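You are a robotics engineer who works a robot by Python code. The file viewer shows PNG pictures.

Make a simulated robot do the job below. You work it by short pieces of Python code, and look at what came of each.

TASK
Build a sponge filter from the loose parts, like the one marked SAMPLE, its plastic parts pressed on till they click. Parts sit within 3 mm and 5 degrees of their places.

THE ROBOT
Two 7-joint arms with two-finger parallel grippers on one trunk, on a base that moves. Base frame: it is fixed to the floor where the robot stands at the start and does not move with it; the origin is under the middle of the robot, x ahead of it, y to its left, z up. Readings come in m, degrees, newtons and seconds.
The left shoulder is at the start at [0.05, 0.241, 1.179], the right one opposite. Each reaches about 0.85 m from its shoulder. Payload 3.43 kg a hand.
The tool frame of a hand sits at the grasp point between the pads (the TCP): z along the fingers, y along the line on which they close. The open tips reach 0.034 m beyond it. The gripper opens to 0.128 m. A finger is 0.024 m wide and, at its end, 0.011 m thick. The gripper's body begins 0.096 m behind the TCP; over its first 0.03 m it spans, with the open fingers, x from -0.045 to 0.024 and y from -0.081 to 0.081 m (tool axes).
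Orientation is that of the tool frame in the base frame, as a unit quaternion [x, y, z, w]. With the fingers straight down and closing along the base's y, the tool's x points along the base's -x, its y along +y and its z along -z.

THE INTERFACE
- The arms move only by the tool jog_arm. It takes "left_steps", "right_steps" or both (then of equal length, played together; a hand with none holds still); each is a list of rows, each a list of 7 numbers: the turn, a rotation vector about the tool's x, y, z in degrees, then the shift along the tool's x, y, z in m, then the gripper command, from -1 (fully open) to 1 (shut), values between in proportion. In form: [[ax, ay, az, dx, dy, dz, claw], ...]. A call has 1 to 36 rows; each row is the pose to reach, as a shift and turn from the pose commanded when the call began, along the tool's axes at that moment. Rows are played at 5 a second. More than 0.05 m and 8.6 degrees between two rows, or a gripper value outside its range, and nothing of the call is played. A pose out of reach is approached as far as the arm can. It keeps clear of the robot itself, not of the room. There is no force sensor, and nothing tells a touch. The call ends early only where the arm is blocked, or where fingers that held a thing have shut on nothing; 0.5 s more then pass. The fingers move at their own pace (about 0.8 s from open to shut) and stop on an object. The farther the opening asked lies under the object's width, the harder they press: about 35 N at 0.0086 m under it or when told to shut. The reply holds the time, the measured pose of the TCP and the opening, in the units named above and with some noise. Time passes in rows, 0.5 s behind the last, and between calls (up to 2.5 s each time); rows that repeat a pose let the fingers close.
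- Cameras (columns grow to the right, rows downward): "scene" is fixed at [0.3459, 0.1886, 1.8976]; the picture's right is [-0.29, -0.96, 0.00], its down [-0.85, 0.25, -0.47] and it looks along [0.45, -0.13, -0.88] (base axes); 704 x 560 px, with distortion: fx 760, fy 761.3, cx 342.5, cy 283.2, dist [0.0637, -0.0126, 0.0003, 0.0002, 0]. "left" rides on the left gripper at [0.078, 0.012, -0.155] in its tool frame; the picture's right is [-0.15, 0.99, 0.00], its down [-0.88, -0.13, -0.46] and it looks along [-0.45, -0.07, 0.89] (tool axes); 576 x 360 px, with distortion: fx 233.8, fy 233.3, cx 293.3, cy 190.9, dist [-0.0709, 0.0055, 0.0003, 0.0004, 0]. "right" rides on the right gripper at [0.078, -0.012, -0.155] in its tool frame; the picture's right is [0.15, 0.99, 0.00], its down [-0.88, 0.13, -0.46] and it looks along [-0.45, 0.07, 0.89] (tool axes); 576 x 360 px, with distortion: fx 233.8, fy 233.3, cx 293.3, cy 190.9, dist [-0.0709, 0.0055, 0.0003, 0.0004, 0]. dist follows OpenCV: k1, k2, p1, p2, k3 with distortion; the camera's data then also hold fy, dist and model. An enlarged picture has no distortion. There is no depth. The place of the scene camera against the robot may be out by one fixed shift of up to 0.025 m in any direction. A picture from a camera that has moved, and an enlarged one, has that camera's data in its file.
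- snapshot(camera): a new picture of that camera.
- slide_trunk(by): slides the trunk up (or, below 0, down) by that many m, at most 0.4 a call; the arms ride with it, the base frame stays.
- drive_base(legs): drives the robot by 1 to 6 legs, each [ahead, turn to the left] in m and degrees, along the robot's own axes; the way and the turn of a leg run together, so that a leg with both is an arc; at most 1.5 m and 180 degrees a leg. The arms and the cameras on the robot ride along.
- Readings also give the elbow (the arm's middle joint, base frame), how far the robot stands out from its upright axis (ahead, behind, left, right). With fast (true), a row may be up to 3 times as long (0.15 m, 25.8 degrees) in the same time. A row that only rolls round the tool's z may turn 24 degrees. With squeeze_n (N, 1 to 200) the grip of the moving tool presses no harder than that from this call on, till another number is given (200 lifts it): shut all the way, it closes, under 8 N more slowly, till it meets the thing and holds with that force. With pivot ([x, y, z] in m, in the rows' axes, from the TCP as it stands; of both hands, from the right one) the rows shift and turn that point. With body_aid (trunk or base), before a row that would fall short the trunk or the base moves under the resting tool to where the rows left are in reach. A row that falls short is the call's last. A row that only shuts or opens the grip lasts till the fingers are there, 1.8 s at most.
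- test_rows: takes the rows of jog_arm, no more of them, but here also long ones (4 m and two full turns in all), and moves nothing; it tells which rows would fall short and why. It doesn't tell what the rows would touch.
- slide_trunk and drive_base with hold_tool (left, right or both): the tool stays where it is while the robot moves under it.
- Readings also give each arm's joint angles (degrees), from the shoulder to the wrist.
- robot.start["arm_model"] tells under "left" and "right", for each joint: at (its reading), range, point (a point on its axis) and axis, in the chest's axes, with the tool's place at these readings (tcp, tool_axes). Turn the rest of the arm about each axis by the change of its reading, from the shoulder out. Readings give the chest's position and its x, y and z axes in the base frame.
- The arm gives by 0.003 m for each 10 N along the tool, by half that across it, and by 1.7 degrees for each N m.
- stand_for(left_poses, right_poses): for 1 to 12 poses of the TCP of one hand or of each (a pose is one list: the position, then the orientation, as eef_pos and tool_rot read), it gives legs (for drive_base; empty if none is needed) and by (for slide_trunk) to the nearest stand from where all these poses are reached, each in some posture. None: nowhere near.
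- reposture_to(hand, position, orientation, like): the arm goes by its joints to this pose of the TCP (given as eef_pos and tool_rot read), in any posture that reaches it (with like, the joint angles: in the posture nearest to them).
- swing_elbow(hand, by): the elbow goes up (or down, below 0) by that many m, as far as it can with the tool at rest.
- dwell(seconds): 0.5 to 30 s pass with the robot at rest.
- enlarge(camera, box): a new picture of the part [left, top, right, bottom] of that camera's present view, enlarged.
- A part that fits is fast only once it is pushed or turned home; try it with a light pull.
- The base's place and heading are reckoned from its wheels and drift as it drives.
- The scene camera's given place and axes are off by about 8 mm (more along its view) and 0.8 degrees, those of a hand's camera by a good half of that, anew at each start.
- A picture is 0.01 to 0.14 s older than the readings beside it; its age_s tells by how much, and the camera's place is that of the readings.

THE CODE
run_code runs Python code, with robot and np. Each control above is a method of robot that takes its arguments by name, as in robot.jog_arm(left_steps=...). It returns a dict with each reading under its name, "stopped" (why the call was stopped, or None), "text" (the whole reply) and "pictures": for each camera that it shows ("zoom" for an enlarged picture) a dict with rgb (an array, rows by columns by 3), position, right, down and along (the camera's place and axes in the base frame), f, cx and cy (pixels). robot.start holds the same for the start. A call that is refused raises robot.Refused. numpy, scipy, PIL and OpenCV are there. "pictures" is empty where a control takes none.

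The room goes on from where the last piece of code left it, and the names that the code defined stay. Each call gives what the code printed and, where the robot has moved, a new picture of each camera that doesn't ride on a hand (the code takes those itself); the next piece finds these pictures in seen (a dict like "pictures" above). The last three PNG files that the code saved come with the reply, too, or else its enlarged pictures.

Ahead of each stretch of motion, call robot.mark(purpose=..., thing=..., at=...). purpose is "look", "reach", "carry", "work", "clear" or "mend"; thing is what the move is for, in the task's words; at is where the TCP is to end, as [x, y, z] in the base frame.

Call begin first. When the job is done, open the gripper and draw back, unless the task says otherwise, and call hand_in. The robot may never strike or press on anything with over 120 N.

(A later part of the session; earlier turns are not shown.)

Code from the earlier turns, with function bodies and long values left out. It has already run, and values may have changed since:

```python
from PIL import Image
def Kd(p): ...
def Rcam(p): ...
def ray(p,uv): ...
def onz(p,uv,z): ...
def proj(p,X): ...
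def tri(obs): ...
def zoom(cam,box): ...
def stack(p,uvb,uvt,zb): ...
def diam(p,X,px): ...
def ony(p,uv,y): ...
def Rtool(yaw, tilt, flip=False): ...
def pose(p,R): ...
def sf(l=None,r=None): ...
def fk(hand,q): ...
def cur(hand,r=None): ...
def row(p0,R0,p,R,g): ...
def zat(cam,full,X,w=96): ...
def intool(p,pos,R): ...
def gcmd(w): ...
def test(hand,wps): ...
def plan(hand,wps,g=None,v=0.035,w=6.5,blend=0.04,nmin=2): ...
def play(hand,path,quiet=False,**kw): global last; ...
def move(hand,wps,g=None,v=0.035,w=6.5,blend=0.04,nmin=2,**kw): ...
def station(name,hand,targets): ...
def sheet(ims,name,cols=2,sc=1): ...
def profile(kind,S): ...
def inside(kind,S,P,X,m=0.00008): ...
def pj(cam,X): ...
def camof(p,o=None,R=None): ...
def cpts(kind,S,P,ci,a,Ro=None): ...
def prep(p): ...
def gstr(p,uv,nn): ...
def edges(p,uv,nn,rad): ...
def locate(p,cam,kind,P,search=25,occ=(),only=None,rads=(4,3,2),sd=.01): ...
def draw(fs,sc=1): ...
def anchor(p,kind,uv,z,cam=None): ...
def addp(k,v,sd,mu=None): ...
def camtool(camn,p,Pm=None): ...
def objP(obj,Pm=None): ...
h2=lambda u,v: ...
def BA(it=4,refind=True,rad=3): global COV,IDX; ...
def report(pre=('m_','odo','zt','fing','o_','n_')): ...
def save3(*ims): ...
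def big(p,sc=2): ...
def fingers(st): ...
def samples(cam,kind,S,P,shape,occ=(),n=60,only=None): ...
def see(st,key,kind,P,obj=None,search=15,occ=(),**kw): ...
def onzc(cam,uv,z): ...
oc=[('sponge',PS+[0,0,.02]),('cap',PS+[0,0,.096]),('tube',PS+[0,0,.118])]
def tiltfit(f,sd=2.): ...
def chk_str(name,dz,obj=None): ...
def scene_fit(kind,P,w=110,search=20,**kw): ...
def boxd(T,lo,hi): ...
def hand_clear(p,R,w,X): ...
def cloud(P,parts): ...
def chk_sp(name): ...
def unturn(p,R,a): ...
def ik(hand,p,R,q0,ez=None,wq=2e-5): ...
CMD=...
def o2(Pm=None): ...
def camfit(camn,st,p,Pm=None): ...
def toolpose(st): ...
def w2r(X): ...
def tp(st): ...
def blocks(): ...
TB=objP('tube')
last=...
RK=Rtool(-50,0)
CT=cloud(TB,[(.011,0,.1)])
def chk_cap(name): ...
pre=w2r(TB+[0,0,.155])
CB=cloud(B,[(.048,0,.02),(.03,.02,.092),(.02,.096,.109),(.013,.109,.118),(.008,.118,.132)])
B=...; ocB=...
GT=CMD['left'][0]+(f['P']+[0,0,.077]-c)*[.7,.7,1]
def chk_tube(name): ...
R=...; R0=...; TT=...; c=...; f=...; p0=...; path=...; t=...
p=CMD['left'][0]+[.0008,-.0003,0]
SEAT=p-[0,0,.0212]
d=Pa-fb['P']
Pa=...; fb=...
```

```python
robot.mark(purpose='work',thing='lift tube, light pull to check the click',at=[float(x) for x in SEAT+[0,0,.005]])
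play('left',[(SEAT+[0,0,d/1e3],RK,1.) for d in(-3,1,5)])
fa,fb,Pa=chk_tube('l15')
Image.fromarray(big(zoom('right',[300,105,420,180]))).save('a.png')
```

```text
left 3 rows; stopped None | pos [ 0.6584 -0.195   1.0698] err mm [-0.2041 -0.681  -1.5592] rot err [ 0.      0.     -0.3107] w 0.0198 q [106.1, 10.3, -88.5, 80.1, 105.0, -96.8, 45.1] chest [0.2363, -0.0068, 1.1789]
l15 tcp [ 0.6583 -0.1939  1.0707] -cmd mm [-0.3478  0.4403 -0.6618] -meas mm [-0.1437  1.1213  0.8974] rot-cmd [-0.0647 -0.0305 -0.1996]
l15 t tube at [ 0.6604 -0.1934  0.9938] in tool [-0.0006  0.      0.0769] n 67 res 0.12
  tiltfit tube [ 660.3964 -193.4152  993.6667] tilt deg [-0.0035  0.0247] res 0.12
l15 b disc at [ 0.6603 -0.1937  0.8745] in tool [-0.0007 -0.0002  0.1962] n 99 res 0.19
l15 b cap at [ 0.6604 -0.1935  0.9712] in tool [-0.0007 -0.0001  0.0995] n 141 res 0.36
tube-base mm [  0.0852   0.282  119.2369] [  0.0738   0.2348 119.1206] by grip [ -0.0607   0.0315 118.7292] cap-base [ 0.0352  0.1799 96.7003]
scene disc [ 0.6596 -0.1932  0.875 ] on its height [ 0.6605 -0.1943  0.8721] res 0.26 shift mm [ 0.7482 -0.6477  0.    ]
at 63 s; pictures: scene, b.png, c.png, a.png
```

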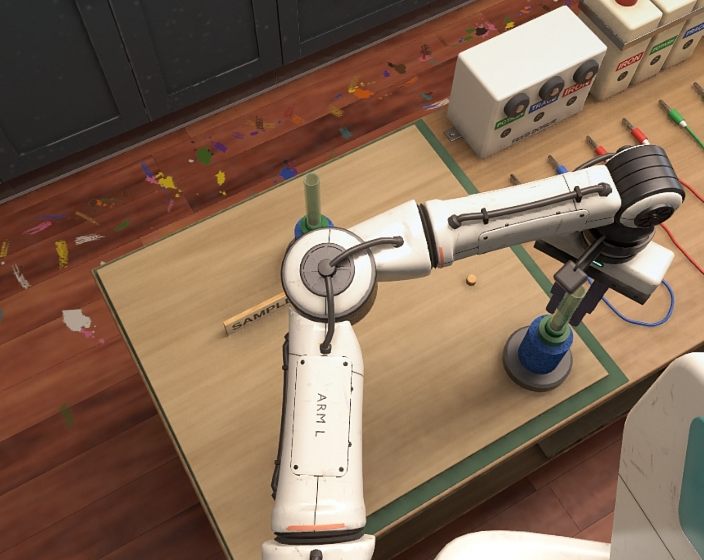

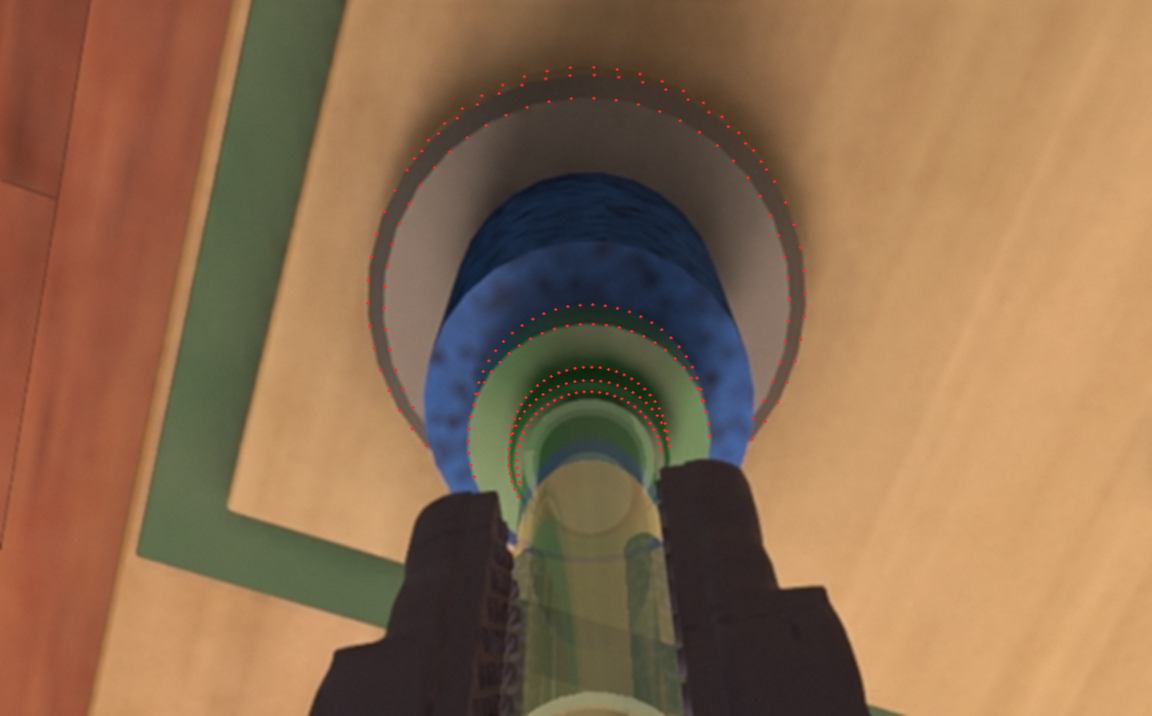

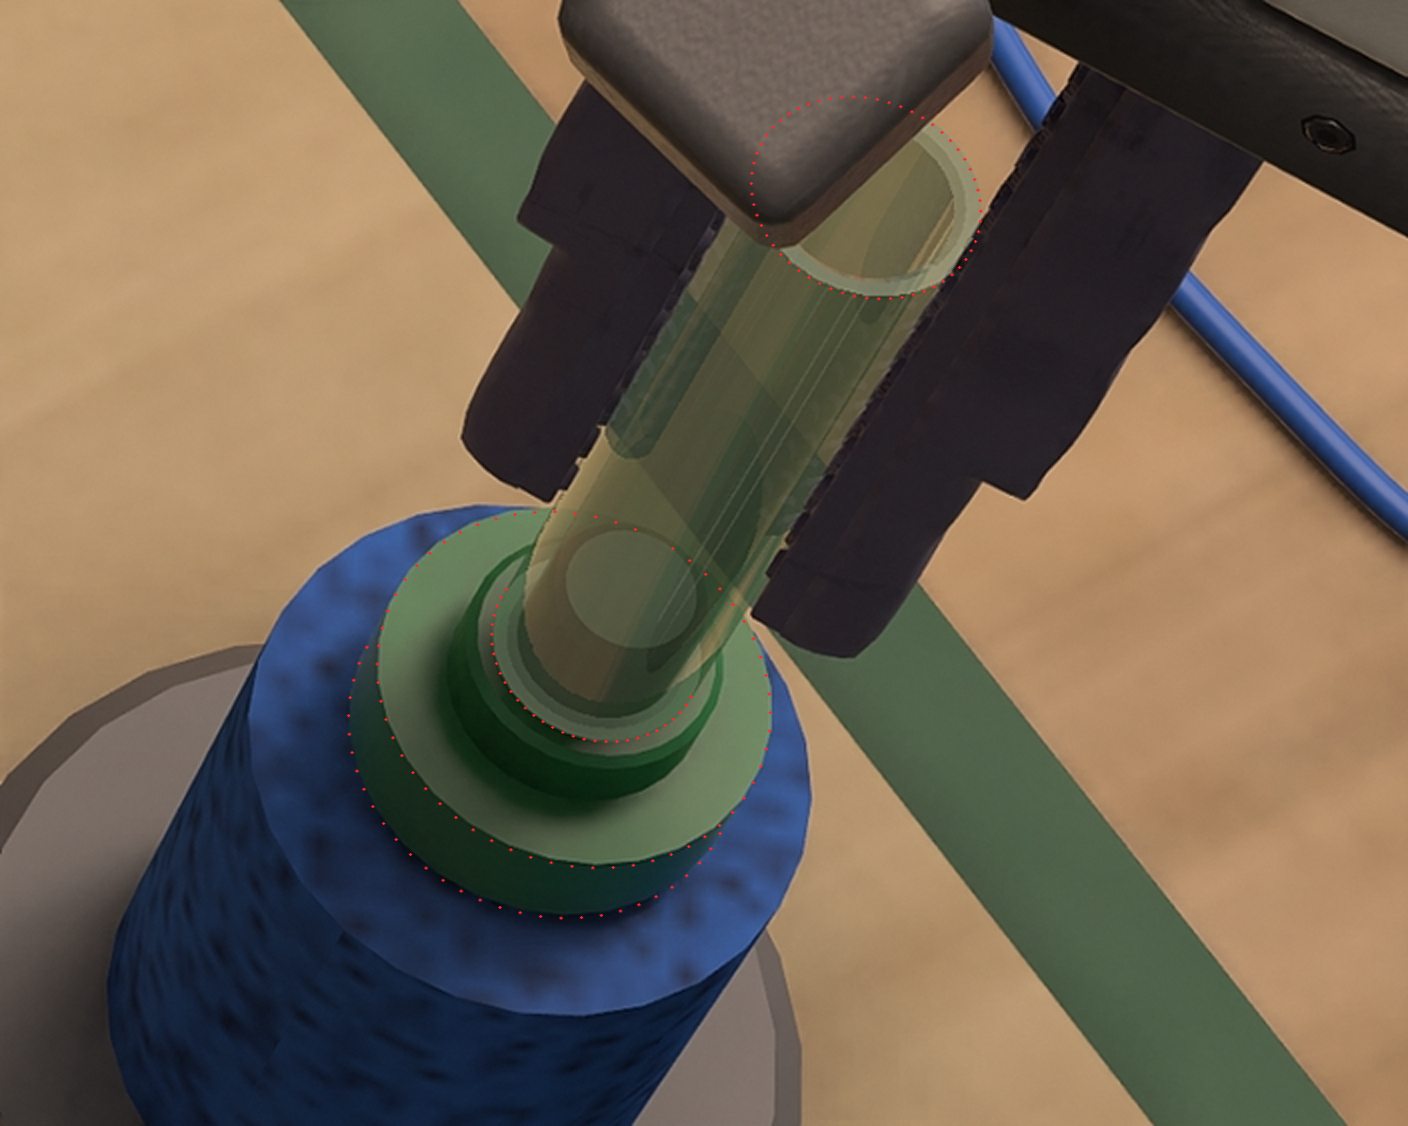

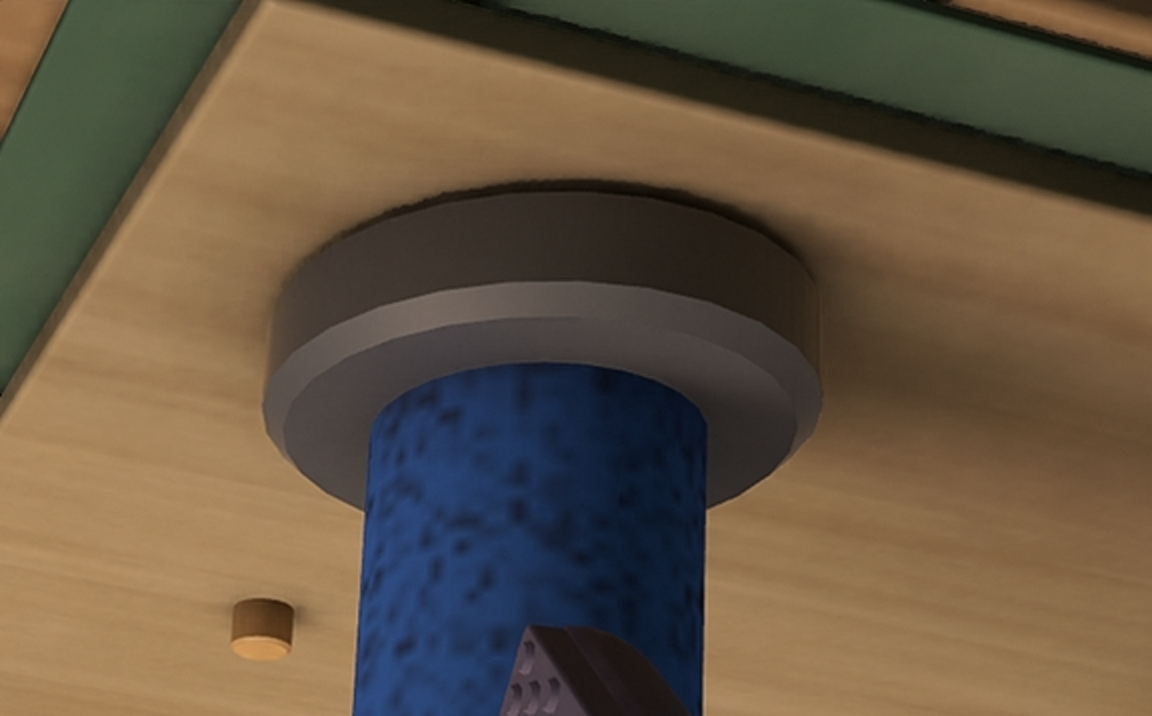

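```python
e=np.array([.625,0.0,1.15])
robot.mark(purpose='clear',thing='finished sponge filter',at=[float(x) for x in e])
p=SEAT+[0,0,.0004]
play('left',[(SEAT+[0,0,.0015],RK,1.),(p,RK,1.),(p,RK,gcmd(.07))])
path=plan('left',[(p+[-.015,.02,.075],RK),(e,RK)],g=-1.,blend=.035)
CB=cloud(B,[(.048,0,.02),(.03,.02,.092),(.02,.096,.109),(.011,.109,.219)])
print([float(np.round(hand_clear(x,R,.07,CB)[0],3)) for x,R,_ in path])
p0,R0=CMD['left'];t=robot.test_rows(left_steps=[row(p0,R0,*x) for x in path])['text'];print(t)
if t.startswith('every') and last['left_width']>.06:
    play('left',path)
    out=[]
    for name,P0,box in(('built',B,[475,272,630,396]),('sample',objP('smp'),[240,168,395,292])):
        zs=zoom('scene',box);cs=camfit('scene','s0',zs);o=[('sponge',P0+[0,0,.02]),('cap',P0+[0,0,.096]),('tube',P0+[0,0,.118])];fs=[]
        for i,(k,h) in enumerate((('disc',0),('sponge',.02),('cap',.096),('tube',.118))):
            f=locate(zs,cs,k,P0+[0,0,h],search=4,occ=o[i:],sd=.002);fs.append(f);print(name,k,(f['P']-(fs[0]['P'] if i else P0))*1e3,round(f['rms'],2))
        tiltfit(f);out.append(zs)
    sheet(out,'a.png')
```

```text
left 3 rows; stopped None | pos [ 0.6591 -0.1953  1.0674] err mm [ 0.4959 -0.981   0.6408] rot err [-0.1039  0.0484 -0.0546] w 0.0704 q [105.7, 10.3, -88.6, 80.3, 104.7, -96.5, 45.1] chest [0.2362, -0.0067, 1.1791]
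[0.023, 0.024, 0.024, 0.036, 0.061, 0.088, 0.118, 0.143, 0.153]
every row is in reach
left 9 rows; stopped None | pos [0.6268 0.0005 1.1487] err mm [ 1.8  0.5 -1.3] rot err [-0.2562 -0.007  -0.0546] w 0.128 q [119.4, 43.4, -84.3, 112.5, 120.5, -104.4, 48.4] chest [0.2367, -0.0069, 1.1799]
built disc [0.2598 0.2167 0.826 ] 0.26
built sponge [ 0.0609  0.1731 19.0686] 0.24
built cap [ 0.0257 -0.0863 96.0946] 0.25
built tube [  0.1634  -0.2391 117.9197] 0.11
  tiltfit tube [ 660.145  -193.6706  991.0086] tilt deg [-0.0163 -0.0013] res 0.12
sample disc [-0.1978  1.6063 -0.9421] 0.78
sample sponge [ 0.6101 -1.6805 20.5607] 0.22
sample cap [ 0.2734 -1.4797 97.3782] 0.38
sample tube [  1.4426  -1.7965 117.8389] 0.13
  tiltfit tube [906.2558  66.1834 988.502 ] tilt deg [ 0.0178 -0.2906] res 0.12
at 66 s; pictures: scene, a.png
```

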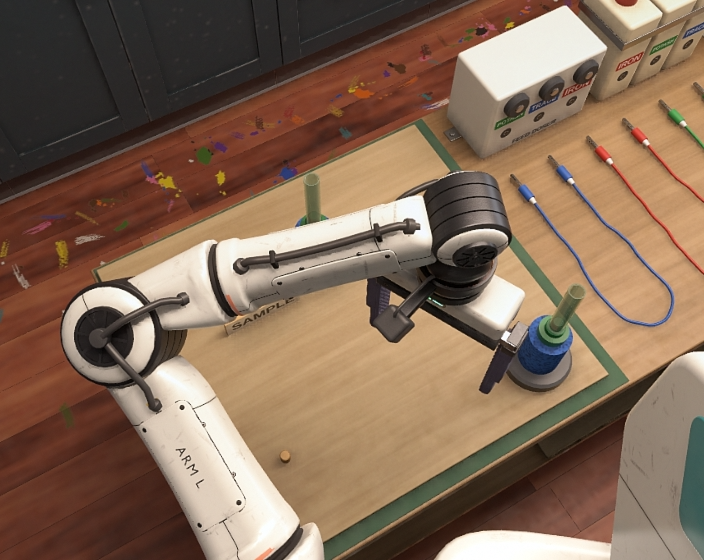

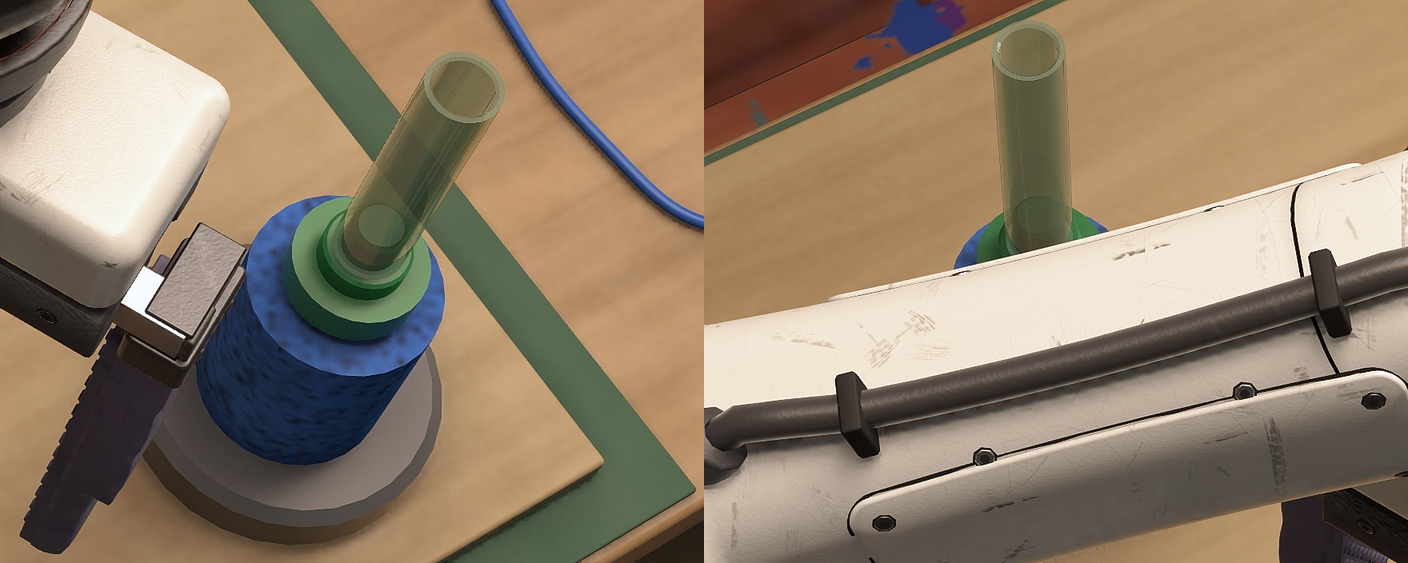

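```python
s=station('l16','left',dict(b=(B+[0,0,.08],170),smp=(objP('smp')+[0,0,.04],150)))
f1=see('l16','b','disc',B,occ=ocB);f2=see('l16','b','sponge',f1['P']+[0,0,.02],occ=[('cap',B+[0,0,.096])],search=3);print((f2['P']-f1['P'])*1e3)
p=s['z']['smp'];f3=locate(p,camfit('left','l16',p),'disc',objP('smp'),search=12,occ=oc);print('sample shift mm',(f3['P']-objP('smp'))*1e3,f3['rms'])
save3(big(s['full']),big(robot.snapshot(camera='right')['pictures']['right']))
```

```text
l16 b disc at [ 0.6596 -0.194   0.87  ] in tool [-0.1703 -0.0994  0.2792] n 107 res 0.13
l16 b sponge at [ 0.6597 -0.1945  0.8886] in tool [-0.1708 -0.0997  0.2607] n 68 res 0.21
[ 0.1028 -0.4061 18.5704]
sample shift mm [-0.3782 -0.4053 -2.7017] 0.14596006370051343
at 66 s; pictures: a.png, b.png
```

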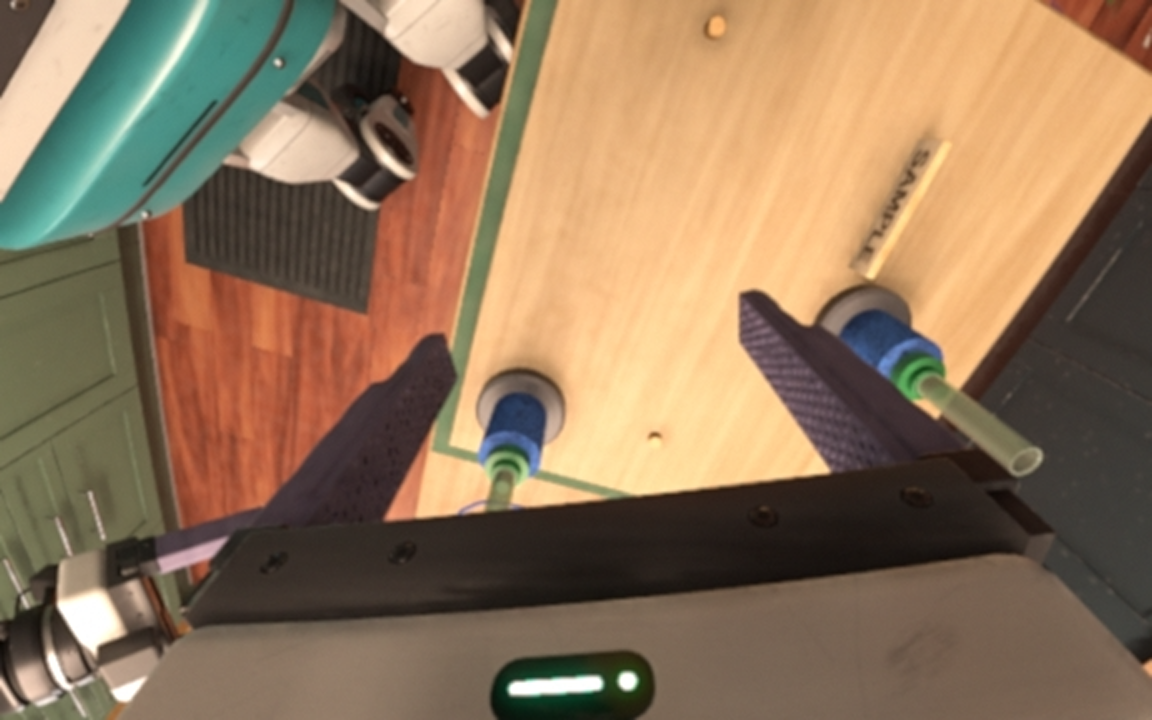

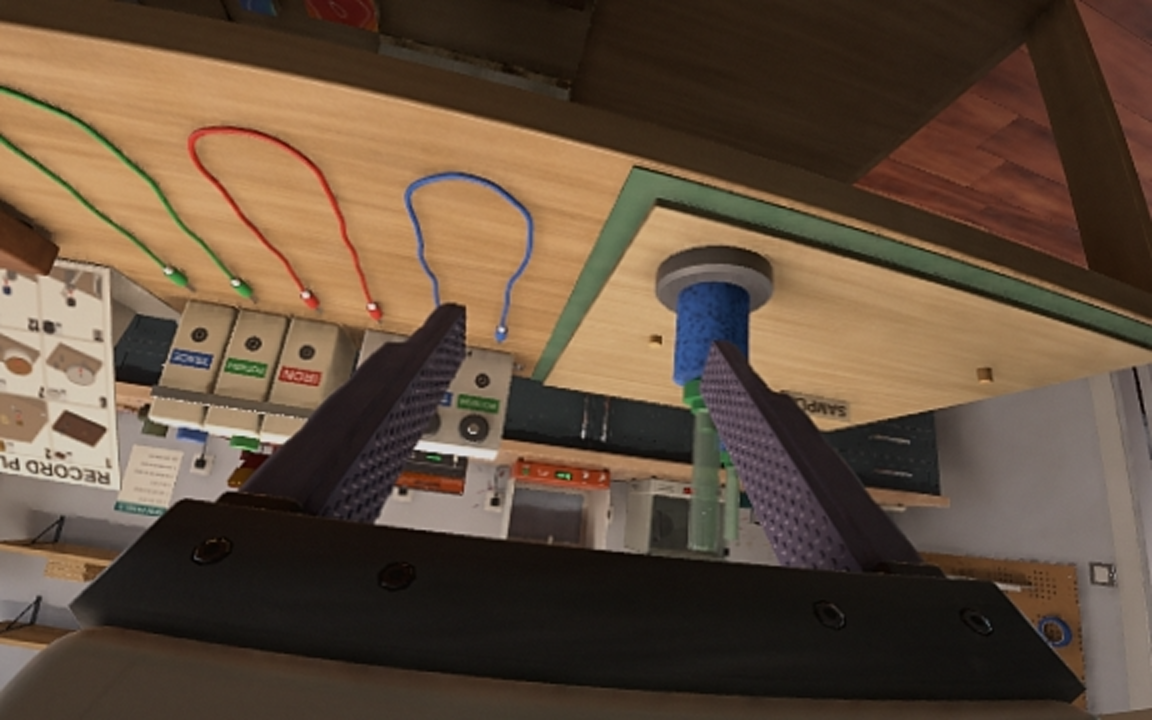

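Request:
hand_in()

```text
Handed in.
```

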